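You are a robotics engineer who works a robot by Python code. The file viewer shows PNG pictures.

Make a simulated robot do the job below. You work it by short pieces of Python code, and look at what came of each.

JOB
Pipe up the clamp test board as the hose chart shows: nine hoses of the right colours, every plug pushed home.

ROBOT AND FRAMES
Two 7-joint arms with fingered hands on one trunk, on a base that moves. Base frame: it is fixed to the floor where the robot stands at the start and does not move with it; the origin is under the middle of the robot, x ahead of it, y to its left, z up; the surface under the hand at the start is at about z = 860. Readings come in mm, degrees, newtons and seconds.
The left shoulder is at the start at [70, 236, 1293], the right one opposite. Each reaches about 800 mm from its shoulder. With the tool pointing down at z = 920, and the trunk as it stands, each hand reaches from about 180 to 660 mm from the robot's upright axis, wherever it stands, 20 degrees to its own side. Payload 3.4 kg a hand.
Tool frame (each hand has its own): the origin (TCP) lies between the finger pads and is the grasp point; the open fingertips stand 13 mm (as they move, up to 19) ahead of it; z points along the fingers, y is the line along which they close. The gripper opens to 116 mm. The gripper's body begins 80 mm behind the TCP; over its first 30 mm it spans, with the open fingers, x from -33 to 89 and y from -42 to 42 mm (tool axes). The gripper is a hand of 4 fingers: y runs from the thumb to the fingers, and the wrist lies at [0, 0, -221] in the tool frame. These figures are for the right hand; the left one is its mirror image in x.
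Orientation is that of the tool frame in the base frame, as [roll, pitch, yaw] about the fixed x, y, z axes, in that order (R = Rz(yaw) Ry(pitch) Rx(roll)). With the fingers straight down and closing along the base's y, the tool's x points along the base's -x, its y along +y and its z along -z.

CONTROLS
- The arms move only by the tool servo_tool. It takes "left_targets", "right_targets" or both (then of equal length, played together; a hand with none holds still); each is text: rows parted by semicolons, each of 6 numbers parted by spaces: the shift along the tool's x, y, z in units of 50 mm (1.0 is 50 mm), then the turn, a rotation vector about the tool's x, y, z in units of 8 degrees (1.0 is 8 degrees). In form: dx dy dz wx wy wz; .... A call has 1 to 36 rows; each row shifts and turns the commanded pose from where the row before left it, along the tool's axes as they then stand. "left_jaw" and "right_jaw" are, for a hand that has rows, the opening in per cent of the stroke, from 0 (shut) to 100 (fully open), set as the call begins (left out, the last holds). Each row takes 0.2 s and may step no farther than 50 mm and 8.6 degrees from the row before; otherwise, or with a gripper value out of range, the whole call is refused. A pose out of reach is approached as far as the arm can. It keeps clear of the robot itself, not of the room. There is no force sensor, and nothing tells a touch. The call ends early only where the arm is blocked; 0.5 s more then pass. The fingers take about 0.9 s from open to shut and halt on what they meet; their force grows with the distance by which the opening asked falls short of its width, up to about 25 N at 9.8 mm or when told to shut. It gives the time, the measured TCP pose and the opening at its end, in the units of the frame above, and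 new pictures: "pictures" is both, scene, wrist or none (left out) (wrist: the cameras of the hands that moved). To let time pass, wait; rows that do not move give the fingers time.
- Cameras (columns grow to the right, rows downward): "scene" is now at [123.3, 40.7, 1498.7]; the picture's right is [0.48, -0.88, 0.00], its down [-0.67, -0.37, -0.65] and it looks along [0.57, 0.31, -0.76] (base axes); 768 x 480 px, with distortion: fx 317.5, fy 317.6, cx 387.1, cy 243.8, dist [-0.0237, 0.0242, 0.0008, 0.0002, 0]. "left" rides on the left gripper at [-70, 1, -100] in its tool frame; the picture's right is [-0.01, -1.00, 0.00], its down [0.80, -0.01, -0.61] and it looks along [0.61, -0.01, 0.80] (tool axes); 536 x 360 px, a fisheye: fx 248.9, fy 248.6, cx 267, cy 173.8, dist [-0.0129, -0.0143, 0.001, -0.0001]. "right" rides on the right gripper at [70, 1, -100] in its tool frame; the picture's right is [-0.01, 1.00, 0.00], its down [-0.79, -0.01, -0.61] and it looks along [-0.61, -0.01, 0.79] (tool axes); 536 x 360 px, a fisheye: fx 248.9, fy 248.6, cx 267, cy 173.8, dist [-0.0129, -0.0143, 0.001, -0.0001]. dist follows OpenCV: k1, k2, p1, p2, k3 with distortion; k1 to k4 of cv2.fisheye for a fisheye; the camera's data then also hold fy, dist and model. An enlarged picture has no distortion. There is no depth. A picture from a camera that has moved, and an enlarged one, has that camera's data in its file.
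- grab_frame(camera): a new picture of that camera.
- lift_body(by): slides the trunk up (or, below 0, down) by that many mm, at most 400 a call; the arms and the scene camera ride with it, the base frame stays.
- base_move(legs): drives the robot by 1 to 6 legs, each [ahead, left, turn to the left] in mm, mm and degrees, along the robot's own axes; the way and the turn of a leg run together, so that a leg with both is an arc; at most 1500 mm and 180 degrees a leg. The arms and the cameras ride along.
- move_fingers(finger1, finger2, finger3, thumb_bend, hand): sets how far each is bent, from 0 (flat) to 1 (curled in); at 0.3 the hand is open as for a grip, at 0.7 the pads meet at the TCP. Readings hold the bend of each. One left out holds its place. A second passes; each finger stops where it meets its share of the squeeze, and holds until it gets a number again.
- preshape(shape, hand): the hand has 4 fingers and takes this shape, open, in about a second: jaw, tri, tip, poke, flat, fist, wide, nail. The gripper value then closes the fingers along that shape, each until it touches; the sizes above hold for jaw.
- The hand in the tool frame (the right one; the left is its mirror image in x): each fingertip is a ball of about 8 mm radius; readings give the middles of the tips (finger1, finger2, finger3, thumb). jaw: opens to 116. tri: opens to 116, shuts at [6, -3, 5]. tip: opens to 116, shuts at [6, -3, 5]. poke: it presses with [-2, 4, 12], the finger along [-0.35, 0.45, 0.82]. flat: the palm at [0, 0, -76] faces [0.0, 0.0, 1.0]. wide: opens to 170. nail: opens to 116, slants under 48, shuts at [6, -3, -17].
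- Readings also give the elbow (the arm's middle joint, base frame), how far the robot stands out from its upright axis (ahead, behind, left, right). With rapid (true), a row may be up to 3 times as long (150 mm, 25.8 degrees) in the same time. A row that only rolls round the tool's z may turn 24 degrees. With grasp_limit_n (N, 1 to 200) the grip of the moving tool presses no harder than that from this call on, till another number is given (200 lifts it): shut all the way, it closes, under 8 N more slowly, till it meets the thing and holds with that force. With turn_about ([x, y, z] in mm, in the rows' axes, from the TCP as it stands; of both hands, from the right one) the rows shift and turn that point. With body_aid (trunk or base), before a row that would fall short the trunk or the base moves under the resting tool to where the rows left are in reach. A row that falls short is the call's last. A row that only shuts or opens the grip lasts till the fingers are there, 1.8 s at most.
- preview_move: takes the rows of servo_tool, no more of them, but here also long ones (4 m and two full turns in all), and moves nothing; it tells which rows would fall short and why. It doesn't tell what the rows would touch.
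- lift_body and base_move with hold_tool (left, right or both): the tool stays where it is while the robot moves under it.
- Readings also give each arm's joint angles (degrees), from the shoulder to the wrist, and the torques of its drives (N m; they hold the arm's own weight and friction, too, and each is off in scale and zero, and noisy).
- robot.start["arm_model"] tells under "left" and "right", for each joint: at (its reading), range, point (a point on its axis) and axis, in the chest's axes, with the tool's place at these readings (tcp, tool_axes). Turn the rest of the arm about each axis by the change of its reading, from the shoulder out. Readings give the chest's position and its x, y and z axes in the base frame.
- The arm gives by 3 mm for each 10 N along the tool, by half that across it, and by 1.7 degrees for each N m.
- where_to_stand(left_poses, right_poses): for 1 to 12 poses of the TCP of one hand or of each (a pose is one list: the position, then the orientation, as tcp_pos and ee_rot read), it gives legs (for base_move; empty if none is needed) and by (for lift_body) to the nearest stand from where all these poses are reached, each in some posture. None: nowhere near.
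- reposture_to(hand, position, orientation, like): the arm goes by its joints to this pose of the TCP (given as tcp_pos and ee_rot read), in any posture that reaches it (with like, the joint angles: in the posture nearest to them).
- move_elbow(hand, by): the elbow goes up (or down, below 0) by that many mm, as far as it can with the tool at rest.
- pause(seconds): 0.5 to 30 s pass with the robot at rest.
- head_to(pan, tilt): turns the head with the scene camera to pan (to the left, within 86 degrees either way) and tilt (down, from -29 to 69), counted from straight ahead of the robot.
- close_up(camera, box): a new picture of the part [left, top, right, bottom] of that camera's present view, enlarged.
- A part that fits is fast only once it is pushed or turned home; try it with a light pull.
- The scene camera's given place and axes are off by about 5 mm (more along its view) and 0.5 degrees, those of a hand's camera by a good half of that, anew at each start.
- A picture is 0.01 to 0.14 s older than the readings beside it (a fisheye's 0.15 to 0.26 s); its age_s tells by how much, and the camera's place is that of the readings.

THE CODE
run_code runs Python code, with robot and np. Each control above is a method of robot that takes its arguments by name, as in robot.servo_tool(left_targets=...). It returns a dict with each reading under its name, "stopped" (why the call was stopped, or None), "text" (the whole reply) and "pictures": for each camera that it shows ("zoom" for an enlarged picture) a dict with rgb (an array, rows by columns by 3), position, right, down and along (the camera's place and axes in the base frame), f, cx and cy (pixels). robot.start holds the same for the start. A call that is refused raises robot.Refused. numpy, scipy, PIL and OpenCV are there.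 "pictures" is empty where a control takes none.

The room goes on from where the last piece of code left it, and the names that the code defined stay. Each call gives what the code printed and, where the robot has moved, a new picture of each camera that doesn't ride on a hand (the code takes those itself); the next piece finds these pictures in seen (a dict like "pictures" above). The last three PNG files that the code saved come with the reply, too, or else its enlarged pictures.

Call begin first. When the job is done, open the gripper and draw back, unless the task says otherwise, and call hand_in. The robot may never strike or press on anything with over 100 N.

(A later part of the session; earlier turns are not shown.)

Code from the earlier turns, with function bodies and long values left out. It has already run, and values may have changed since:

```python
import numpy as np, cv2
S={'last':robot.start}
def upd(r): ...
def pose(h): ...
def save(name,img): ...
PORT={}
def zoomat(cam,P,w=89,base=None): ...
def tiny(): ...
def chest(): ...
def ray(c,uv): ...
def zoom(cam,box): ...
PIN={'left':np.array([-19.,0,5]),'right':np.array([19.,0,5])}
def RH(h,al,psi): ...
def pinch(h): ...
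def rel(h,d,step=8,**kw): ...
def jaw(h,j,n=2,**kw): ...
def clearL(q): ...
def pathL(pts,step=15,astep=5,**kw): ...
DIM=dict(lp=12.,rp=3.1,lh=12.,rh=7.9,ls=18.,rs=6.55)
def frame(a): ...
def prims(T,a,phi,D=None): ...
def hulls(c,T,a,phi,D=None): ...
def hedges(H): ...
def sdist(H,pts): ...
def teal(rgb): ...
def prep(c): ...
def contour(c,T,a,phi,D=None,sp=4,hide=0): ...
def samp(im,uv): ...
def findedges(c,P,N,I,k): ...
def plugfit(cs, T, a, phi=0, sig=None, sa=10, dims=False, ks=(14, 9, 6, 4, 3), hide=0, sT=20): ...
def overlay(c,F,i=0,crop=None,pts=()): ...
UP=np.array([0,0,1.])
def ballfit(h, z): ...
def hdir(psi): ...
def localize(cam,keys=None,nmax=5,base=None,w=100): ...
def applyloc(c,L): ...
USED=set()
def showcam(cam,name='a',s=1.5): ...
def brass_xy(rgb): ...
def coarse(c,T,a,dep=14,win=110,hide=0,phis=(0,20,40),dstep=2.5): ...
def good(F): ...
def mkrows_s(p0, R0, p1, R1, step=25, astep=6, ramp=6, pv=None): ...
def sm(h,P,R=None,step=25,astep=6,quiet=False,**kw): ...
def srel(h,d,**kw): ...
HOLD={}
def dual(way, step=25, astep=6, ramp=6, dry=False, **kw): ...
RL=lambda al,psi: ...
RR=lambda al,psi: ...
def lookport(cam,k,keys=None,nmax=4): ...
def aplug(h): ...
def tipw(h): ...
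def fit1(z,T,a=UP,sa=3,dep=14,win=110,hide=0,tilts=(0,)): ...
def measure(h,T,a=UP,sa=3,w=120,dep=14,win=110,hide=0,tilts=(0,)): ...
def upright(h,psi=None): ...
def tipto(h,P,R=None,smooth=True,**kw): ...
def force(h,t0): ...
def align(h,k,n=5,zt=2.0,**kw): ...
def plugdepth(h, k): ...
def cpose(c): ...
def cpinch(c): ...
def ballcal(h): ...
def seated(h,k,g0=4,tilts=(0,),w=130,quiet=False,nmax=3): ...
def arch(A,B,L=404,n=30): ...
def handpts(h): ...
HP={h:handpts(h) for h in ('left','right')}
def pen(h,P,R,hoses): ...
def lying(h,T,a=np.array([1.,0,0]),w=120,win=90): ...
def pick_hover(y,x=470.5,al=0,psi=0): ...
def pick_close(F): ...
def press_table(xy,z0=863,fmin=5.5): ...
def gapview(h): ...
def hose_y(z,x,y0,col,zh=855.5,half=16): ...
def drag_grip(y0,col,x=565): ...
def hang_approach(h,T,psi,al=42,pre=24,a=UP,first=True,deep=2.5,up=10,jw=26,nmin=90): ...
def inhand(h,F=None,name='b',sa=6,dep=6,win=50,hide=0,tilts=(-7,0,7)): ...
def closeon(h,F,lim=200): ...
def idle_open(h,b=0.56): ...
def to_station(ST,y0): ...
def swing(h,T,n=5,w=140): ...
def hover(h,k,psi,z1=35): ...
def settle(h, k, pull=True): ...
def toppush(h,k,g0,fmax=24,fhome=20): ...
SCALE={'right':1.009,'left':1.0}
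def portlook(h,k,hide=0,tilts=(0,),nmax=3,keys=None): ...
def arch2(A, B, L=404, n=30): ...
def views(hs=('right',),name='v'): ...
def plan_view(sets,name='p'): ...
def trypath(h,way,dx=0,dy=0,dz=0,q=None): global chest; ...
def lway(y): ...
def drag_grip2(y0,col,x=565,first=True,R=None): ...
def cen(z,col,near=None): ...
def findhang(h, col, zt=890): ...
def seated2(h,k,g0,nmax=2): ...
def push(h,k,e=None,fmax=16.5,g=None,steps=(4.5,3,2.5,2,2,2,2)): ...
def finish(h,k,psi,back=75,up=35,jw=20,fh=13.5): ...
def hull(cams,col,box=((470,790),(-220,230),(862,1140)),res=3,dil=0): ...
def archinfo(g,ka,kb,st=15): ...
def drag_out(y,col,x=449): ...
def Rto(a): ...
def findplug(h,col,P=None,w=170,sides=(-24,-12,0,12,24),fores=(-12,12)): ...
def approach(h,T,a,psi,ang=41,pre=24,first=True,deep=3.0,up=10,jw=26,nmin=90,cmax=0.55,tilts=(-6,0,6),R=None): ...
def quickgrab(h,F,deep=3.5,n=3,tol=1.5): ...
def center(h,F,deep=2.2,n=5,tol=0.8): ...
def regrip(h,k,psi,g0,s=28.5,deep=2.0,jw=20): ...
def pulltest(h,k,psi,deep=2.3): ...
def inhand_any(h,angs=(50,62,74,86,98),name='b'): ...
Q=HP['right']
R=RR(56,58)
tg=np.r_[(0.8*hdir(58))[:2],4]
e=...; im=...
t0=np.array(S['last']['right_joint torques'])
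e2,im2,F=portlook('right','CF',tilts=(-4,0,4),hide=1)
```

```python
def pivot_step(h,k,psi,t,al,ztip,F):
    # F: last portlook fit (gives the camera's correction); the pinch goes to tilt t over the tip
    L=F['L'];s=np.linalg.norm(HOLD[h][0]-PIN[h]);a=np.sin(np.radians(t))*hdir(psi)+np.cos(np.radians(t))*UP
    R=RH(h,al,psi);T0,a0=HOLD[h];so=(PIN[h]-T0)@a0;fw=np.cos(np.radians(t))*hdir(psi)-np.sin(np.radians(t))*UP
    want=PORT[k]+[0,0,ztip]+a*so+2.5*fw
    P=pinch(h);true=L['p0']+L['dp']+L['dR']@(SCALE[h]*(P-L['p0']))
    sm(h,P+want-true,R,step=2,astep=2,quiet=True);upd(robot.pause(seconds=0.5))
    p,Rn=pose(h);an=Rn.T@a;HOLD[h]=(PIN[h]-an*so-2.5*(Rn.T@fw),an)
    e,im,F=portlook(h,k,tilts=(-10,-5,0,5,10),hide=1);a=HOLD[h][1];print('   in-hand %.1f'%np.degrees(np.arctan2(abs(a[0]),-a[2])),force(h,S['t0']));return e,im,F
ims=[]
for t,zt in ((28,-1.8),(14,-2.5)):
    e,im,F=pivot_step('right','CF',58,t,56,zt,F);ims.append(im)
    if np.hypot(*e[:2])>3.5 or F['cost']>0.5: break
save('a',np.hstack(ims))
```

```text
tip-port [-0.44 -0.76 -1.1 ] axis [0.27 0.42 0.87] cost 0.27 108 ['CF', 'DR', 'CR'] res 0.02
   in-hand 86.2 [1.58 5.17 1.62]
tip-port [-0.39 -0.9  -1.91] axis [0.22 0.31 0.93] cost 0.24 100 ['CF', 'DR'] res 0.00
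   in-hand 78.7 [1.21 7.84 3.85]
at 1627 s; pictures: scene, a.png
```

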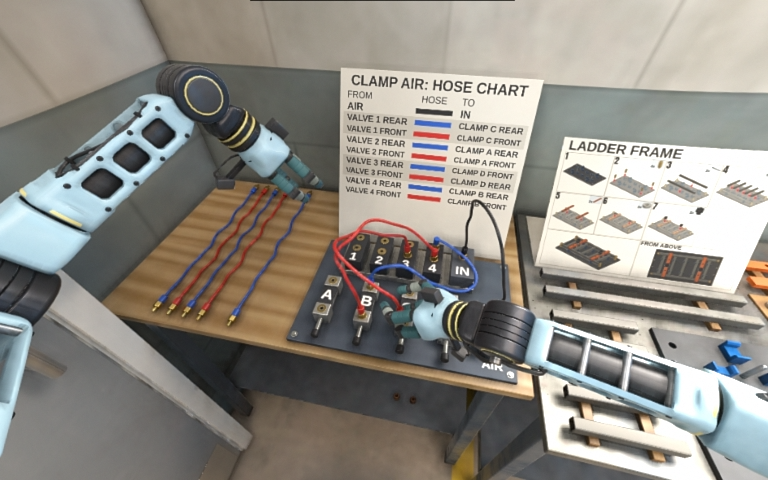

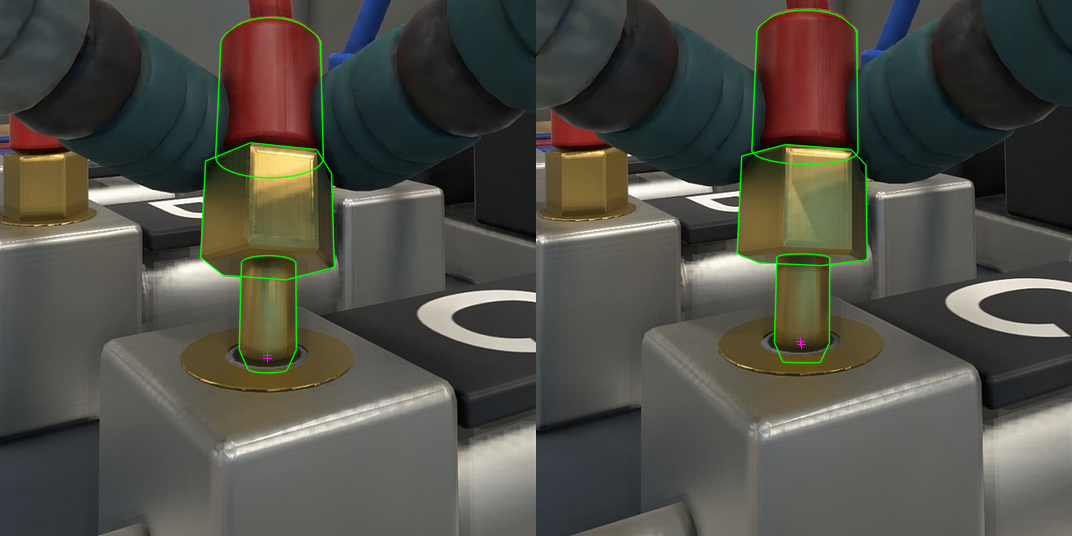

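```python
def hinfo(h):
    Tt,a=HOLD[h];s=(PIN[h]-Tt)@a;o=Tt+s*a-PIN[h];fw=np.cross(a,[0,1,0]);fw*=np.sign(fw[2]);return 'angle %.1f s %.1f out %.1f lat %.1f'%(np.degrees(np.arctan2(abs(a[0]),-a[2])),s,o@fw,o[1])
print(hinfo('right'))
for i in range(3):
    upd(robot.pause(seconds=2.5));e,im,F=portlook('right','CF',tilts=(-5,0,5),hide=1);print(hinfo('right'),force('right',S['t0']))
save('a',im)
```

```text
angle 78.7 s 27.3 out -2.7 lat 0.0
tip-port [-0.44 -0.98 -2.02] axis [0.21 0.3  0.93] cost 0.25 109 ['CF', 'DR', 'CR'] res 0.01
angle 77.6 s 27.2 out -2.8 lat 0.2 [0.56 6.33 4.15]
tip-port [-0.47 -0.98 -1.97] axis [0.21 0.3  0.93] cost 0.20 106 ['CF', 'DR'] res 0.01
angle 77.9 s 27.2 out -2.7 lat 0.2 [0.76 6.68 3.91]
tip-port [-0.48 -0.97 -2.  ] axis [0.21 0.3  0.93] cost 0.20 104 ['CF', 'DR', 'CR'] res 0.01
angle 77.6 s 27.2 out -2.8 lat 0.2 [0.61 6.55 4.07]
at 1634 s; pictures: scene, a.png
```

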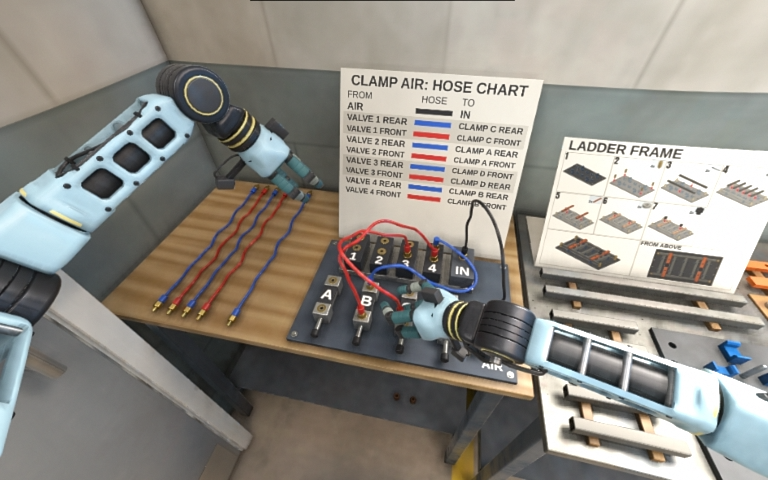

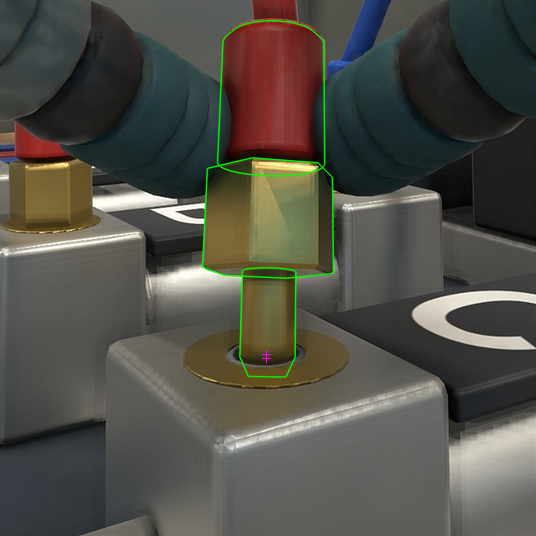

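```python
ims=[]
for t,al,zt in ((6,54,-2.5),(-2,50,-3.0),(-3,44,-3.2)):
    e,im,F=pivot_step('right','CF',58,t,al,zt,F);ims.append(im[:,70:470]);print(hinfo('right'))
    if np.hypot(*e[:2])>3.5 or F['cost']>0.5: break
save('a',np.hstack(ims))
```

```text
tip-port [-2.42 -4.86 -2.28] axis [0.1  0.17 0.98] cost 0.50 149 ['CF', 'DR', 'CR'] res 0.01
   in-hand 59.9 [0.71 4.38 1.59]
angle 59.9 s 27.2 out -2.5 lat -0.0
at 1637 s; pictures: scene, a.png
```

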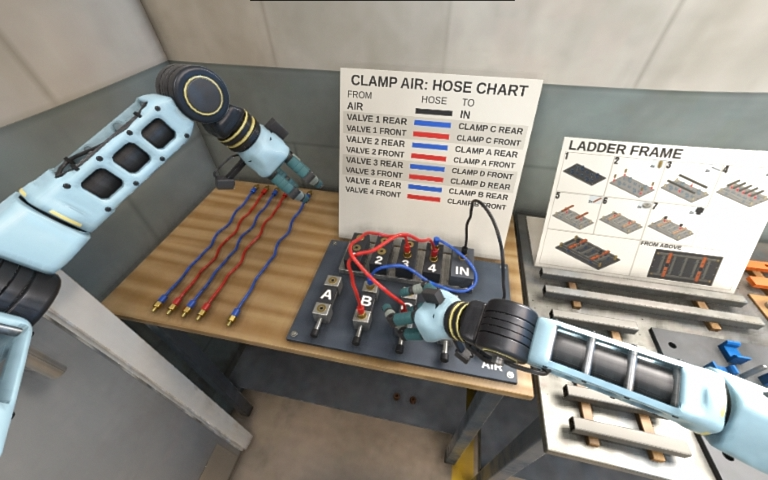

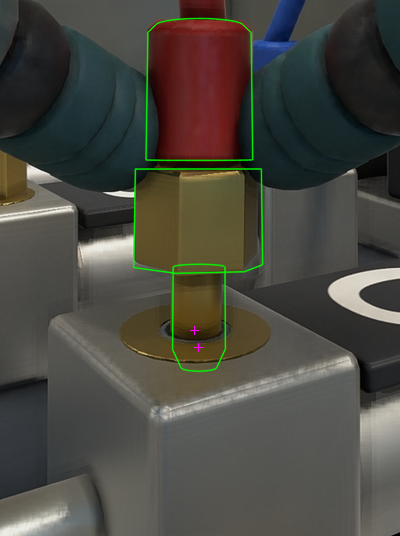

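```python
ims=[]
for t,al,zt in ((0,49,-3.0),(-1,43,-3.2)):
    e,im,F=pivot_step('right','CF',58,t,al,zt,F);ims.append(im[:,70:470]);print(hinfo('right'))
    if np.hypot(*e[:2])>6 or F['cost']>0.7: break
save('a',np.hstack(ims))
```

```text
tip-port [ 0.35  0.49 -3.02] axis [-0.03 -0.04  1.  ] cost 0.29 104 ['CF', 'DR', 'CR'] res 0.02
   in-hand 46.1 [-0.14  2.08  4.55]
angle 46.1 s 24.9 out -2.5 lat 0.1
tip-port [-0.1  -0.05 -3.34] axis [0.01 0.02 1.  ] cost 0.20 109 ['CF', 'DR', 'CR'] res 0.02
   in-hand 44.2 [-0.29  2.56  3.06]
angle 44.2 s 25.2 out -2.1 lat -0.3
at 1643 s; pictures: scene, a.png
```

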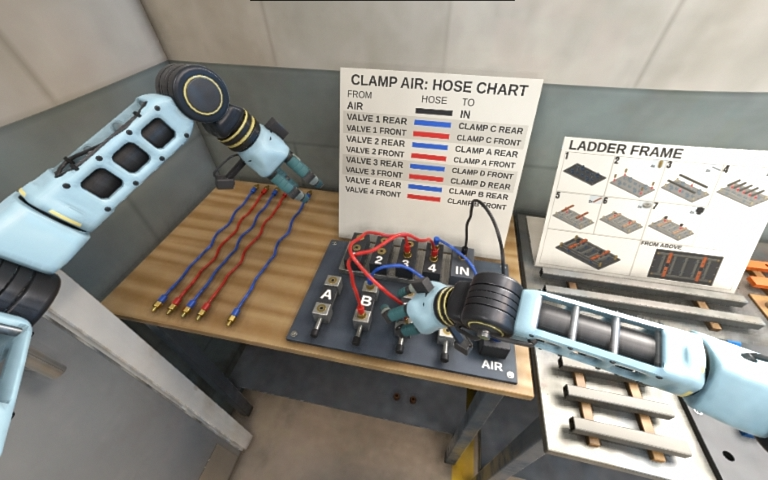

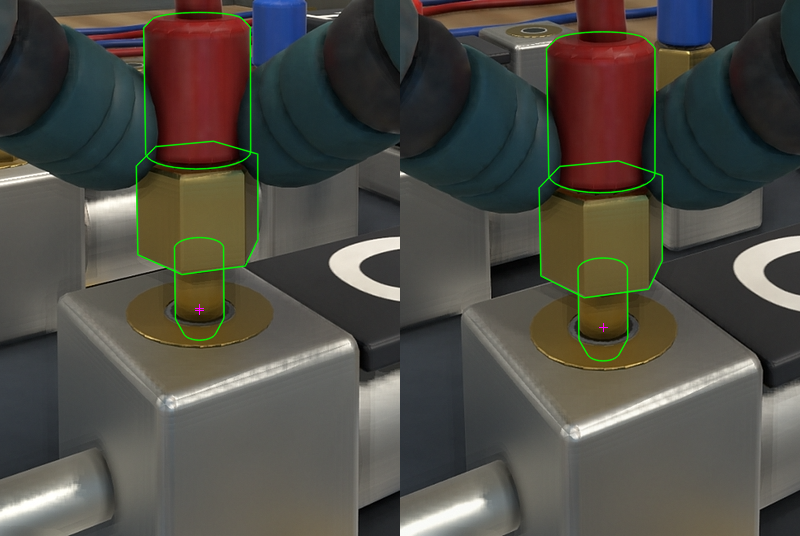

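```python
rel('right',[0,0,12],step=3);srel('right',[0,0,40],step=8)
sm('right',[470,-110,1060],RR(42,40),step=10)
sm('right',[455,-150,1130],RR(42,35),step=10);upd(robot.pause(seconds=0.5))
z,F=inhand('right',name=None);views(('right','left'));save('s',zoom('scene',[280,190,520,340])['rgb'])
```

```text
right pinch [517.61 -22.14 970.32] err [-1.1 -0.8 -0.1] q [  68.   34.  -84.  113. -126.   51.  116.] 
right pinch [ 470.73 -108.85 1059.64] err [ 0.73  1.15 -0.36] q [  74.   49.  -74.  138. -125.   72.  140.] 
right pinch [ 455.43 -148.96 1130.36] err [0.43 1.04 0.36] q [  81.   56.  -63.  143. -110.   79.  141.] 
right in hand: angle 57.3 side -0.4 s 25.9 out -3.7 lat -0.3 cost 0.29 188
at 1655 s; pictures: scene, v.png, s.png
```

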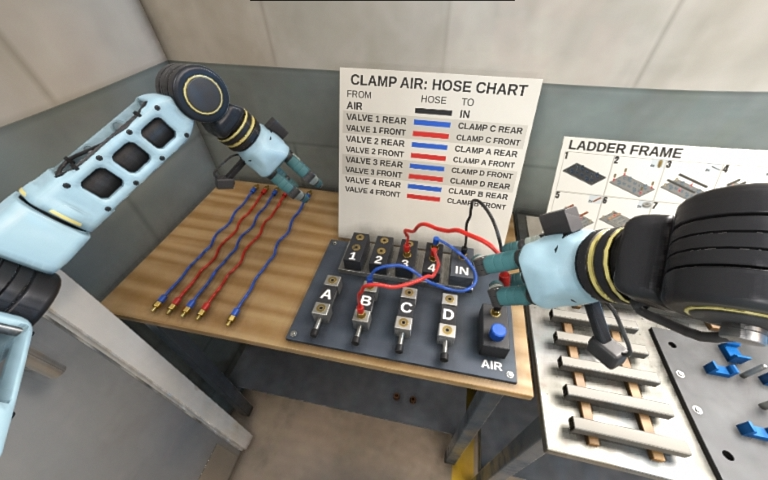

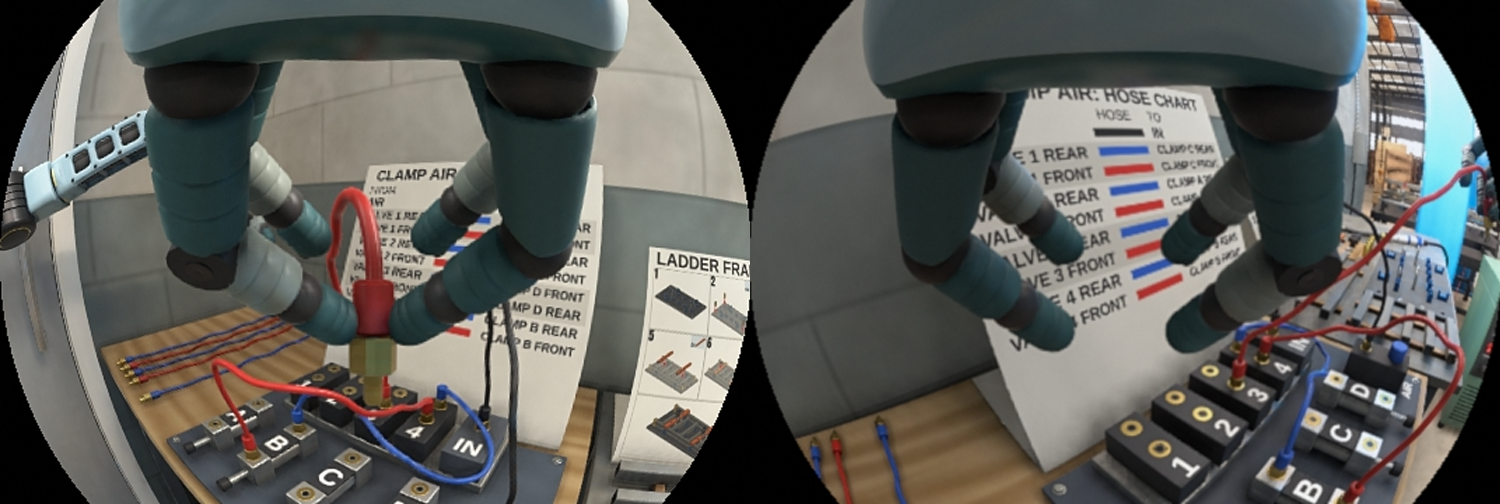

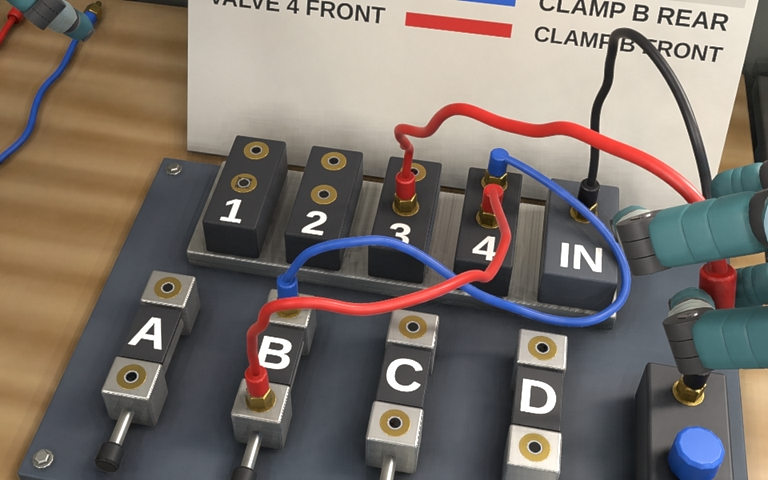

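```python
sm('right',[505,-140,1030],RR(42,28),step=10)
sm('right',[570,-118,955],RR(42,20),step=8);upd(robot.pause(seconds=0.5))
z,F=inhand_any('right',angs=(38,48,58,68));views(('right','left'));save('s',zoom('scene',[280,190,520,340])['rgb'])
```

```text
right pinch [ 503.88 -140.84 1031.38] err [-1.12 -0.84  1.38] q [  71.   51.  -77.  135. -135.   73.  147.] 
right pinch [ 570.98 -116.79  954.79] err [ 0.98  1.21 -0.21] q [  65.   38.  -82.  115. -148.   68.  152.] 
right angle 52.8 side -0.6 s 25.6 out -3.2 lat -0.1 cost 0.19 157
at 1663 s; pictures: scene, b.png, v.png, s.png
```

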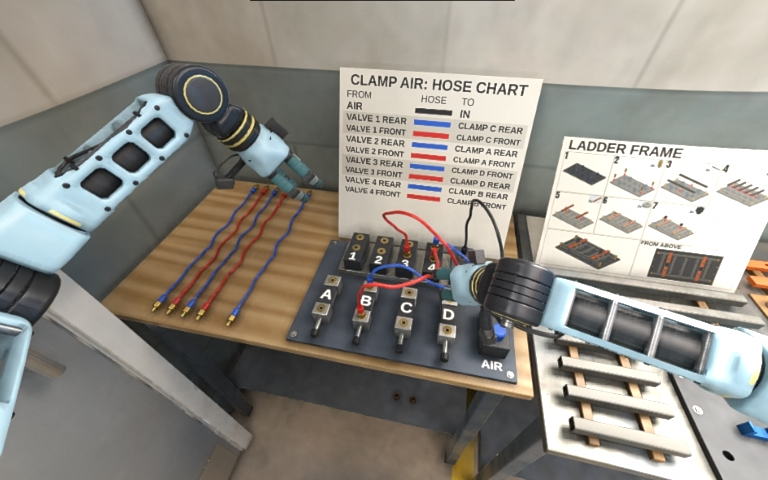

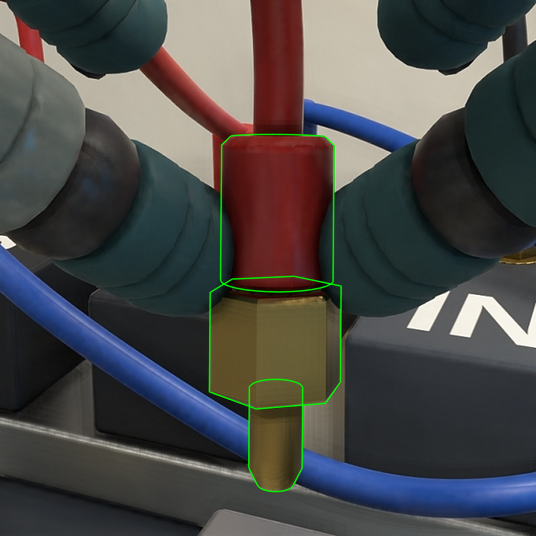

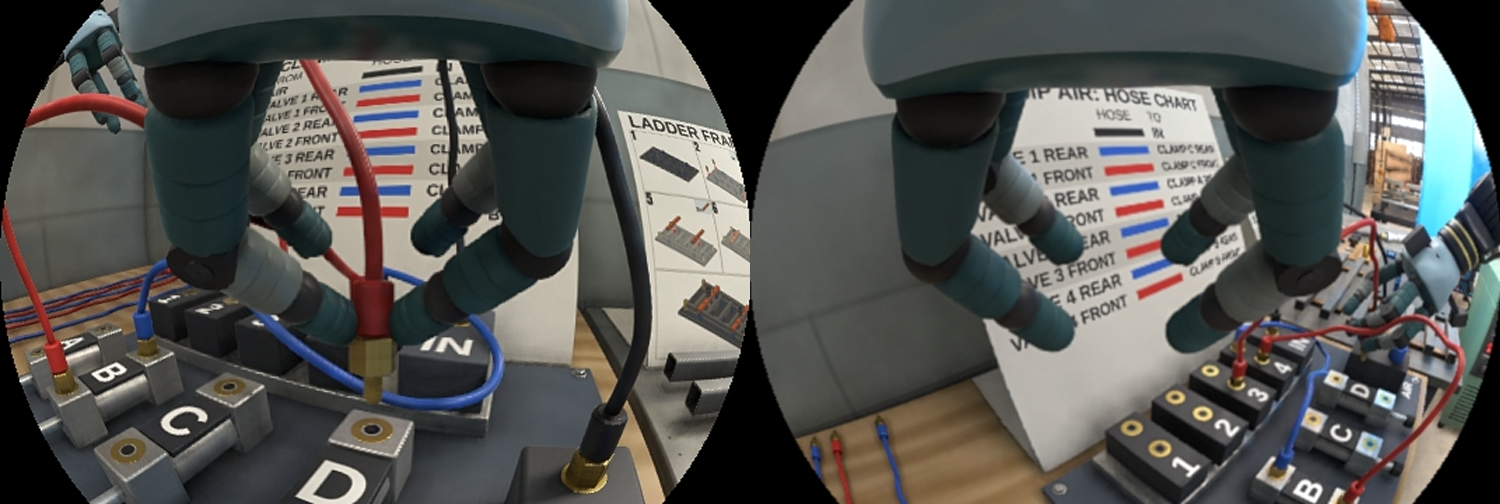

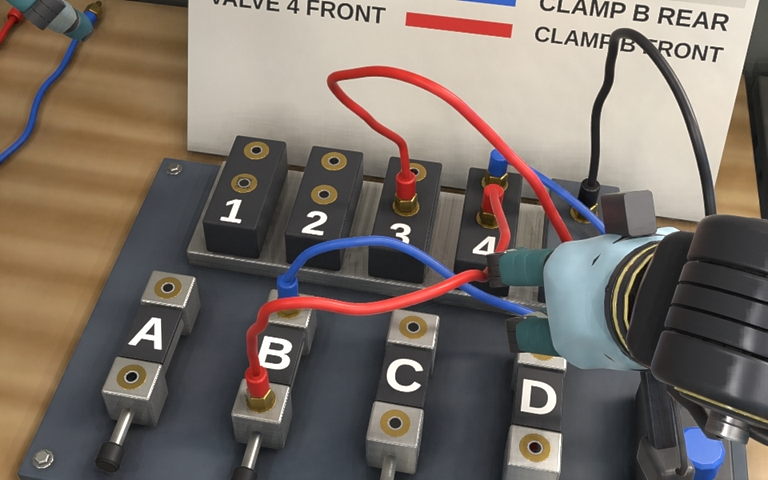

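```python
cp,cR=chest()
for psi in (20,25): R=upright('right',psi);trypath('right',[(PORT['DR']+[0,0,15],R)])
ok,e,F=hover('right','DR',25,z1=25);print(ok,e,np.round(S['last']['right_joint angles']),hinfo('right'));showcam('right','r')
```

```text
[ 589. -110.  911.] [  73.   36. -102.  109. -163.   56.  171.] 7.6  [ 350. -443. 1160.]
   [ 589. -110.  911.] [  72.   38. -101.  109. -163.   50.  166.] 5.6  [ 343. -453. 1159.]
right pinch [ 592.01 -110.1   944.85] err [-0.03 -1.74 -1.83] q [  60.   40.  -83.  114. -162.   57.  154.] 
right in hand: angle 52.9 side -0.5 s 25.5 out -3.1 lat -0.3 cost 0.19 169
right pinch [ 591.76 -107.78  931.01] err [0.   0.41 2.42] q [  72.   39.  -99.  112. -164.   52.  166.] 
tip-port [1.87 1.28 8.44] axis [-0.   -0.01  1.  ] cost 0.14 148 ['DR', 'CF', 'CR'] res 0.02
tip-port [ 0.18 -0.5   2.84] axis [ 0.01 -0.    1.  ] cost 0.19 146 ['DR', 'CF'] res 0.01
True [ 0.18 -0.5   2.84] [  72.   40.  -99.  112. -164.   51.  166.] angle 52.8 s 25.7 out -2.9 lat -0.3
at 1671 s; pictures: scene, a.png, r.png
```

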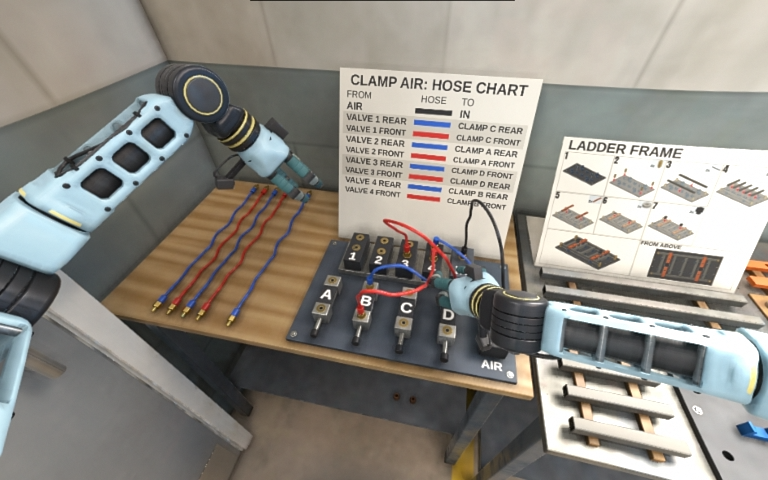

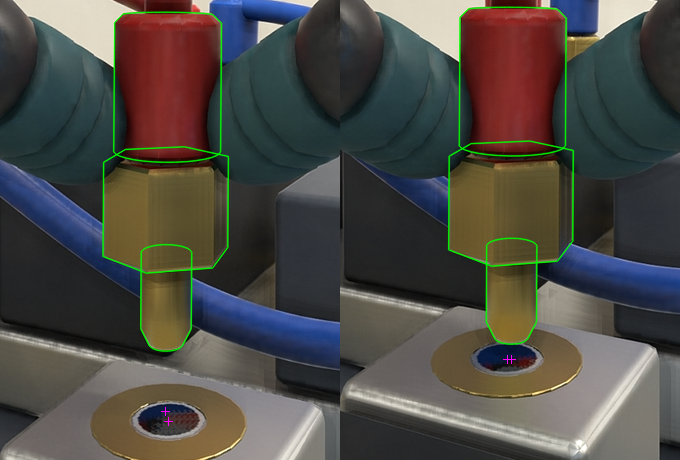

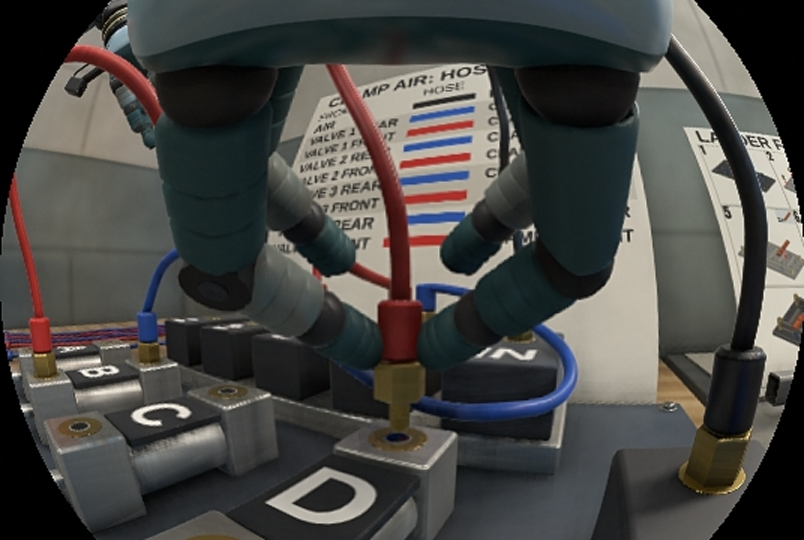

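```python
S['t0']=np.array(S['last']['right_joint torques'])
rel('right',[0,0,-(e[2]+3.3)],step=2);upd(robot.pause(seconds=0.5));e,im,F=portlook('right','DR',hide=1,tilts=(-4,0,4));print(force('right',S['t0']))
if e[2]<-1.5 and np.hypot(*e[:2])<2.5:
    e,im2,F=pivot_step('right','DR',25,0,44,-3.2,F);print(hinfo('right'),np.round(S['last']['right_joint angles']));save('a',np.hstack([im,im2]))
else: save('a',im)
```

```text
tip-port [ 0.14  0.12 -1.51] axis [0.03 0.   1.  ] cost 0.29 114 ['DR', 'CF', 'CR'] res 0.05
[-0.12  0.81  1.  ]
tip-port [-0.48 -0.39 -2.99] axis [ 0.09 -0.    1.  ] cost 0.19 107 ['DR', 'CF', 'CR'] res 0.03
   in-hand 49.1 [0.69 4.54 2.8 ]
angle 49.1 s 25.8 out -2.0 lat 0.0 [  69.   38.  -92.  108. -150.   54.  153.]
at 1676 s; pictures: scene, a.png
```

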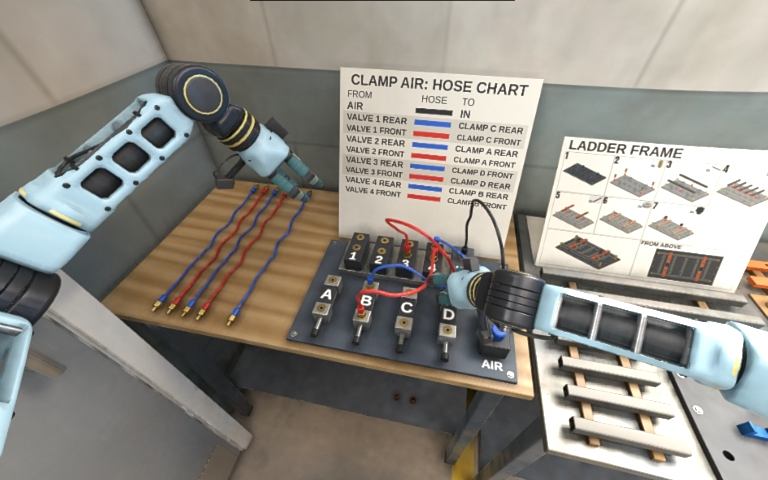

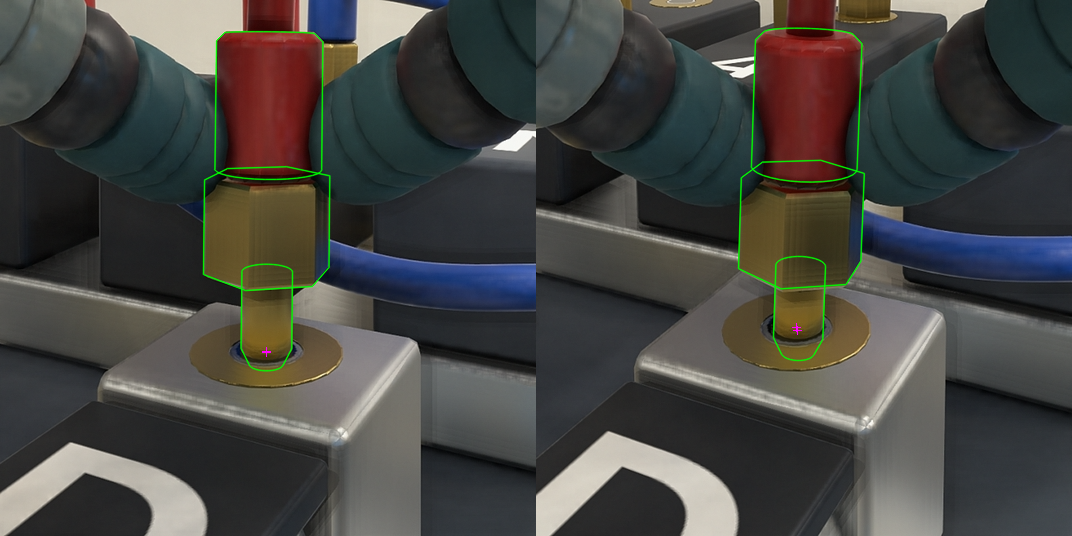

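```python
rel('right',[-2.3,0,0],step=2);upd(robot.pause(seconds=0.5))
home,f,g=push('right','DR',g=8.2);print(home,f,g,np.round(S['last']['right_joint angles']))
```

```text
down 4.5 gap 5.7 s 25.5 foot [ 0.15 -0.07] axis [ 0.01 -0.01] pinch [0.41 0.09] force [2.14 1.99 5.2 ] cost 0.34 113
down 3.0 gap 4.6 s 25.2 foot [ 0.2  -0.02] axis [ 0.   -0.01] pinch [0.78 0.5 ] force [0.67 2.13 9.73] cost 0.38 107
down 2.5 gap 0.7 s 25.2 foot [-1.27 -0.88] axis [0.01 0.  ] pinch [0.29 0.1 ] force [2.82 2.64 7.82] cost 0.29 118
True [2.82 2.64 7.82] 0.7082711058624227 [  68.   37.  -92.  108. -152.   54.  154.]
at 1681 s; pictures: scene, a.png
```

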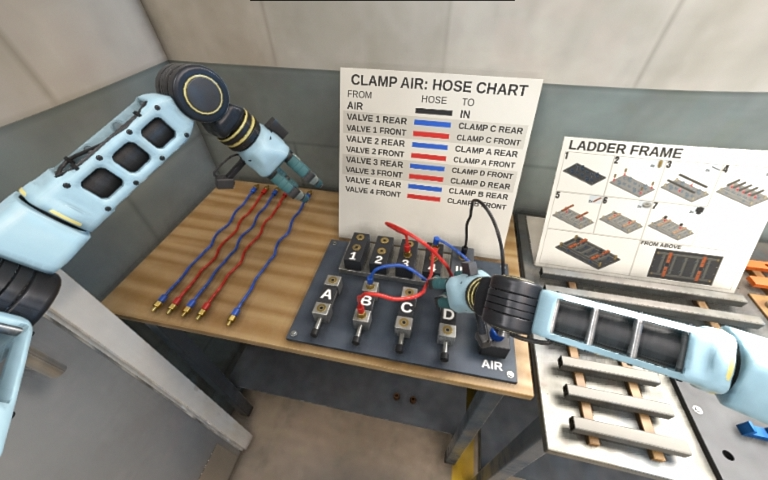

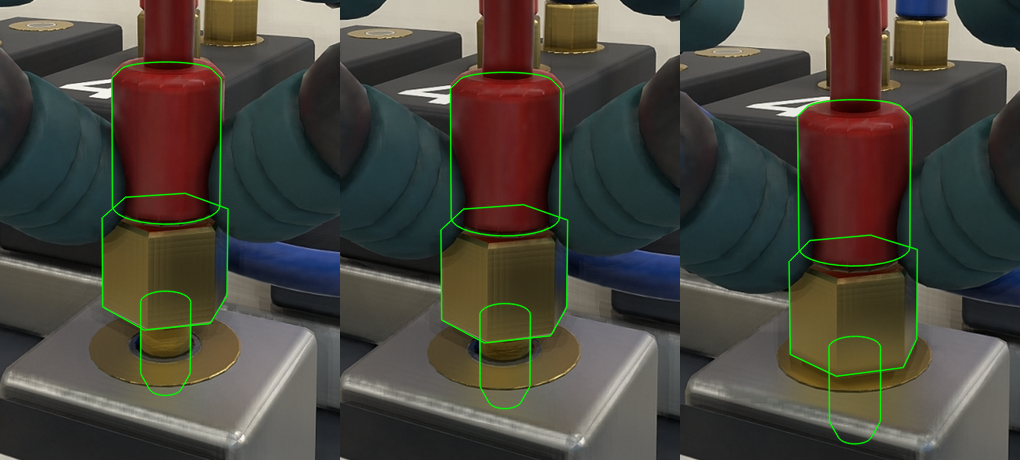

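```python
if finish('right','DR',20,back=80,up=45,jw=22):
    sm('right',[470,-200,1060],RR(38,55),step=15);upd(robot.pause(seconds=0.5))
    views(('right','left'));save('s',zoom('scene',[280,190,520,340])['rgb'])
```

```text
press 8.0 pinch z 14.0 gap 0.1
  press 11.7 pinch z 14.2 gap 0.1
  press 14.7 pinch z 13.8 gap 0.2
pressed 14.7
DR gap 1.1 foot [1.15 0.31 0.54] axis [-0.02 -0.02  1.  ] cost 0.40 116 ['CF', 'CR'] pinch [ 1.18  0.24 15.31]
pull -4.8
held False
at 1687 s; pictures: scene, b.png
```

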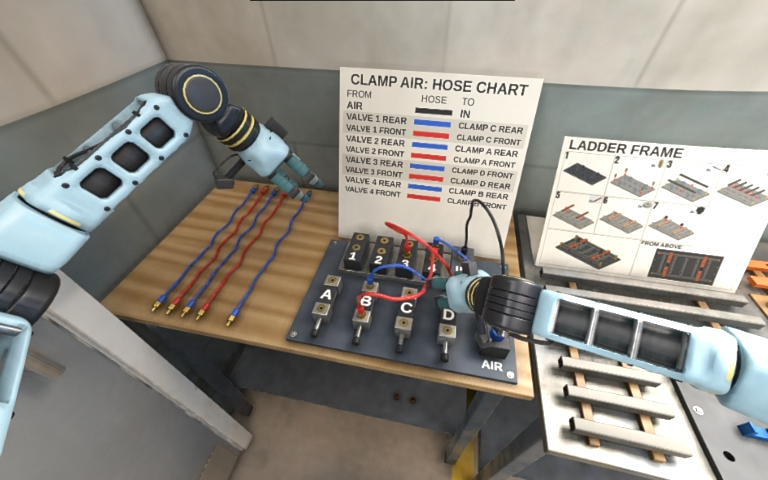

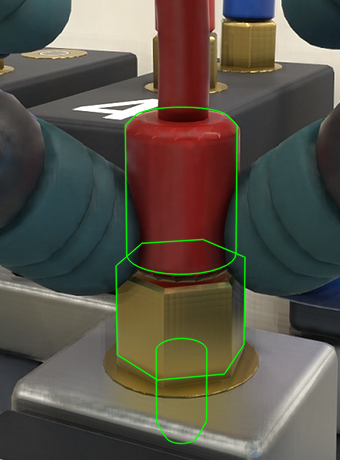

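```python
rel('right',[0,0,-5],step=2);upd(robot.pause(seconds=0.5));print(force('right',S['t0']));z0=zoomat('right',PORT['DR']+[0,0,15],w=130)
rel('right',[0,0,4],step=2);jaw('right',22,5);USED.add('DR');upd(robot.pause(seconds=0.5));z,F=seated('right','DR',0,nmax=2)
save('b',np.hstack([z0['rgb'][::-1,::-1][20:480,100:440],z['rgb'][::-1,::-1][20:480,100:440]]))
srel('right',-80*hdir(20)+[0,0,45],step=10)
sm('right',[470,-200,1060],RR(38,55),step=15);upd(robot.pause(seconds=0.5))
views(('right','left'));save('s',zoom('scene',[280,190,520,340])['rgb'])
```

```text
[2.47 1.42 7.7 ]
DR gap 0.4 foot [-1.16 -0.81  1.07] axis [-0.06 -0.04  1.  ] cost 0.23 156 ['CF', 'CR'] pinch [-0.38 -0.4  13.89]
right pinch [ 513.62 -137.31  954.34] err [ 0.68  0.16 -0.6 ] q [  67.   49.  -90.  130. -153.   64.  157.] 
right pinch [ 470.26 -199.83 1062.42] err [0.26 0.17 2.42] q [ 85.  73. -82. 135. -94.  56.  99.]
at 1698 s; pictures: scene, b.png, v.png, s.png
```

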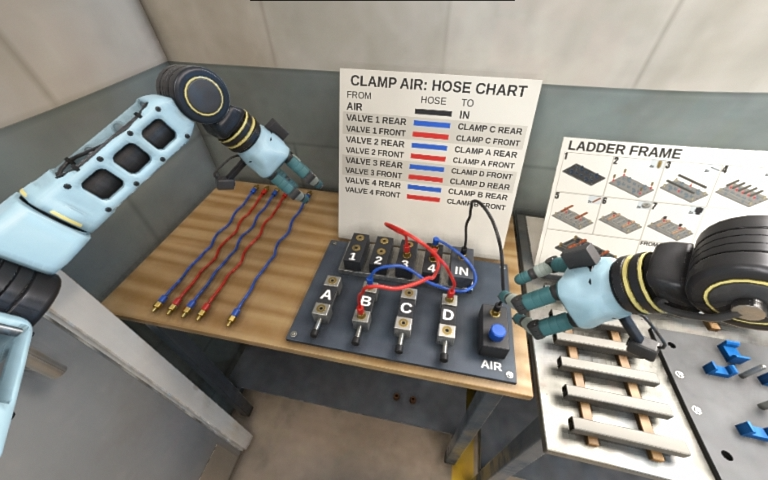

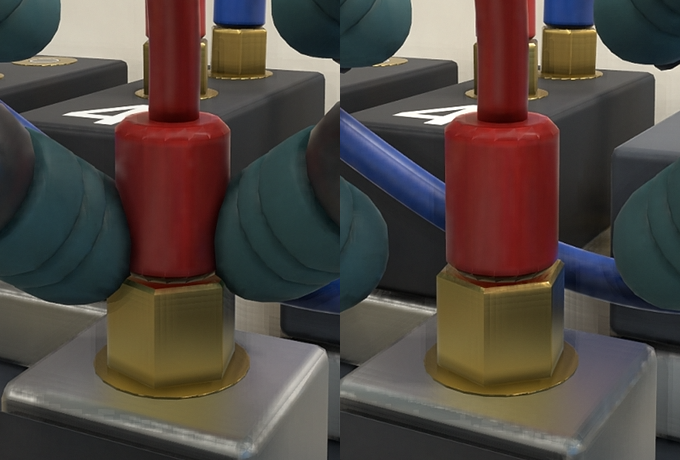

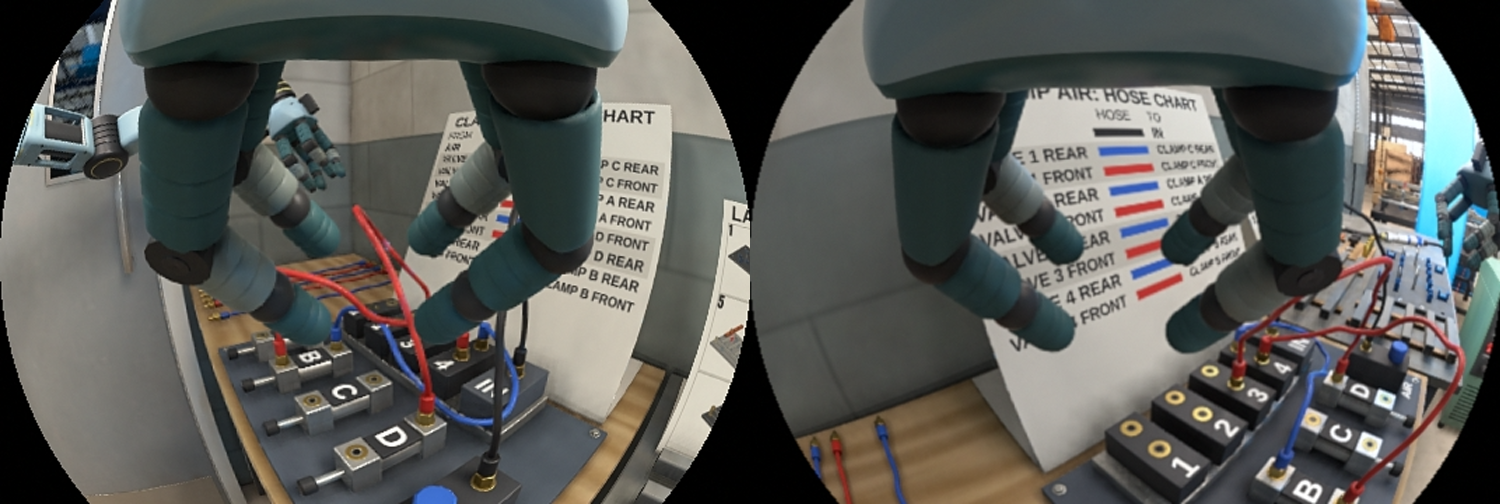

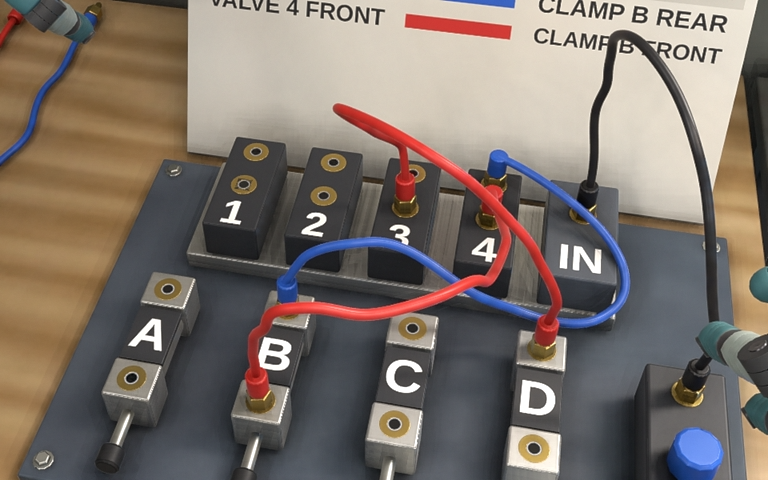

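```python
cp,cR=chest();print(cp)
def lway2(y,y2): return [([577,y,890],RL(20,0)),([565,y,860],RL(20,0)),([449,y2,864],RL(20,0)),([388,y2,885],RL(32,-5)),([370,y2,830],RL(40,0)),([394,y2,820],RL(40,0)),([388,y2,822],RL(-6,0)),([470,y2,1000],RL(20,-15))]
for dx,dy,y,y2 in ((-36,0,337,320),(-36,0,407,340),(-36,0,477,380),(-36,0,512,400)):
    print(dx,dy,y);trypath('left',lway2(y,y2),dx,dy)
```

```text
[  55.5  -68.9 1237.8]
-36 0 337
   [577 337 890] [ 52.  60. -59.  80.  67. -64. -73.] 0.0 72 [ 220.  389. 1152.]
   [565 337 860] [ 48.  60. -60.  80.  66. -60. -72.] 0.0 75 [ 212.  391. 1145.]
   [449 320 864] [ 39.  83. -65. 112.  62. -52. -54.] 0.0 62 [ 133.  434. 1201.]
   [388 320 885] [ 40. 103. -79. 130.  41. -29. -38.] 0.0 58 [  67.  438. 1270.]
   [370 320 830] [ 42.  98. -97. 127. -11. -29.   8.] 0.0 56 [  77.  440. 1243.]
   [394 320 820] [ 43.  93. -96. 122.  -6. -29.   5.] 0.0 56 [  93.  440. 1227.]
   [388 320 822] [ 54.  73. -82.  98.  78. -70. -64.] 0.0 77 [ 175.  419. 1179.]
   [ 470  320 1000] [ 67.  88. -70. 113.  84. -68. -79.] 0.0 59 [ 125.  437. 1233.]
-36 0 407
   [577 407 890] [ 53.  61. -58.  69.  74. -62. -86.] 0.0 55 [ 216.  394. 1158.]
   [565 407 860] [ 49.  62. -59.  69.  74. -58. -86.] 0.0 54 [ 209.  396. 1151.]
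   [449 340 864] [ 39.  85. -65. 109.  65. -50. -58.] 0.0 61 [ 128.  435. 1207.]
   [388 340 885] [ 41. 105. -80. 127.  46. -26. -44.] 0.0 59 [  62.  437. 1275.]
   [370 340 830] [  51.  100. -105.  124.  -10.  -25.    6.] 0.1 57 [  67.  439. 1245.]
   [394 340 820] [  51.   95. -103.  120.   -5.  -25.    4.] 0.0 56 [  85.  440. 1231.]
   [388 340 822] [ 61.  74. -90.  96.  81. -68. -67.] 0.0 70 [ 174.  421. 1189.]
   [ 470  340 1000] [ 74.  89. -77. 111.  86. -67. -83.] 0.0 58 [ 119.  438. 1236.]
-36 0 477
   [577 477 890] [  56.   59.  -56.   51.   79.  -62. -103.] 0.0 35 [ 230.  386. 1159.]
   [565 477 860] [  51.   59.  -56.   52.   80.  -58. -104.] 0.0 31 [ 222.  388. 1150.]
   [449 380 864] [ 39.  87. -66. 104.  72. -46. -67.] 0.0 55 [ 121.  437. 1215.]
   [388 380 885] [ 40. 107. -80. 121.  60. -21. -59.] 0.0 58 [  55.  435. 1283.]
   [370 380 830] [  87.  108. -134.  119.   14.  -17.  -25.] 0.1 64 [  22.  432. 1223.]
   [394 380 820] [  91.  101. -139.  114.   11.  -17.  -19.] 0.0 59 [  51.  437. 1216.]
   [388 380 822] [  89.   74. -125.   90.   91.  -60.  -74.] 0.0 52 [ 185.  422. 1221.]
   [ 470  380 1000] [ 105.   91. -108.  105.   89.  -67.  -91.] 0.0 44 [ 110.  439. 1236.]
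-36 0 512
   [577 512 890] [  60.   54.  -55.   36.   80.  -63. -115.] 0.0 19 [ 250.  373. 1162.]
   [565 512 860] [  55.   55.  -55.   37.   82.  -60. -115.] 0.0 13 [ 241.  375. 1150.]
   [449 400 864] [ 41.  88. -67. 101.  76. -45. -72.] 0.0 43 [ 119.  438. 1218.]
   [388 400 885] [ 40. 108. -80. 118.  69. -19. -69.] 0.0 39 [  54.  434. 1285.]
   [370 400 830] [  92.  110. -137.  116.   28.  -15.  -42.] 0.1 59 [  11.  429. 1215.]
   [394 400 820] [  99.  105. -144.  111.   26.  -15.  -37.] 0.0 55 [  38.  434. 1207.]
   [388 400 822] [  94.   73. -131.   87.   95.  -59.  -79.] 0.0 43 [ 186.  421. 1226.]
   [ 470  400 1000] [ 110.   91. -113.  102.   91.  -67.  -95.] 0.0 32 [ 108.  439. 1235.]
at 1698 s; pictures: none, as the robot has not moved
```

```python
r=upd(robot.base_move(legs=[[-36,0,0]]));print(r['chest position'],pinch('left'),pinch('right'))
sm('left',[577,337,960],RL(20,0),step=20,left_jaw=15)
y,w=drag_grip2(337,'blue')
def drag_out(y,col,x=449,look=True):
    sm('left',[x,y,864],RL(20,0),step=8);rel('left',[0,0,-2],step=2);jaw('left',20,5);srel('left',[0,0,36],step=10)
    sm('left',[388,y,885],RL(28,-3),step=12,left_jaw=26);upd(robot.pause(seconds=1.0))
    return edgeplug(y,col)
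def edgeplug(y,col,P=None):
    z=zoomat('left',[385,y-3,815] if P is None else P,w=170);uv,d=cen(z,col);X=z['position']+ray(z,uv)[0]*DIM['rs']*z['f']/d;best=None
    for t in (0,20,40,55):
        a=np.array([np.sin(np.radians(t)),0,np.cos(np.radians(t))]);F=fit1(z,X-a*31,a,sa=8,dep=20,win=70);print(t,F['T'],F['a'],'%.2f'%F['cost'],F['ne'])
        if best is None or F['sc']>best['sc']: best=F
    save('b',overlay(z,best));return best
if y is not None: F=drag_out(322,'blue')
```

```text
[22.7, -69.4, 1237.5] [ 607.35  200.34 1089.25] [ 436.41 -199.65 1061.86]
left pinch [574.9  335.87 962.15] err [-2.1  -1.13  2.15] q [ 57.  64. -56.  86.  70. -74. -72.] clear 66
left pinch [579.   338.4  888.42] err [ 2.    1.4  -1.58] q [ 51.  60. -58.  80.  66. -65. -72.] clear 71
hose y 338.75
  z 859.3 [-1.73  0.56  2.4 ]
  z 859.3 [-1.04 -0.06  6.27]
  z 859.4 [-1.    0.36  8.02]
[[-20.0, 13.4, 4.8], [19.4, 12.9, 3.9], [19.3, -12.7, 4.0], [-19.4, -14.6, 4.6]]
[[-18.8, 8.3, 6.2], [19.0, 7.2, 5.7], [19.0, -5.1, 5.8], [-18.1, -5.8, 4.8]]
gap 13.0 [563.6  340.93 861.13]
left pinch [450.85 322.66 863.87] err [ 1.85  0.66 -0.13] q [ 37.  84. -63. 112.  62. -52. -54.] clear 61
left pinch [450.14 323.26 897.9 ] err [ 1.4 -0.6 -1.4] q [ 39.  87. -60. 116.  66. -55. -55.] clear 60
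left pinch [387.18 321.28 886.06] err [-0.82 -0.72  1.06] q [ 33. 103. -70. 130.  48. -34. -40.] clear 59
0 [383.91 318.35 798.06] [ 0.15 -0.01  0.99] 0.54 76
20 [374.68 318.07 800.62] [0.52 0.   0.86] 0.26 102
40 [370.06 318.07 804.07] [0.73 0.   0.69] 0.16 114
55 [366.88 318.12 807.59] [ 0.83 -0.    0.56] 0.23 140
at 1730 s; pictures: scene, a.png, b.png
```

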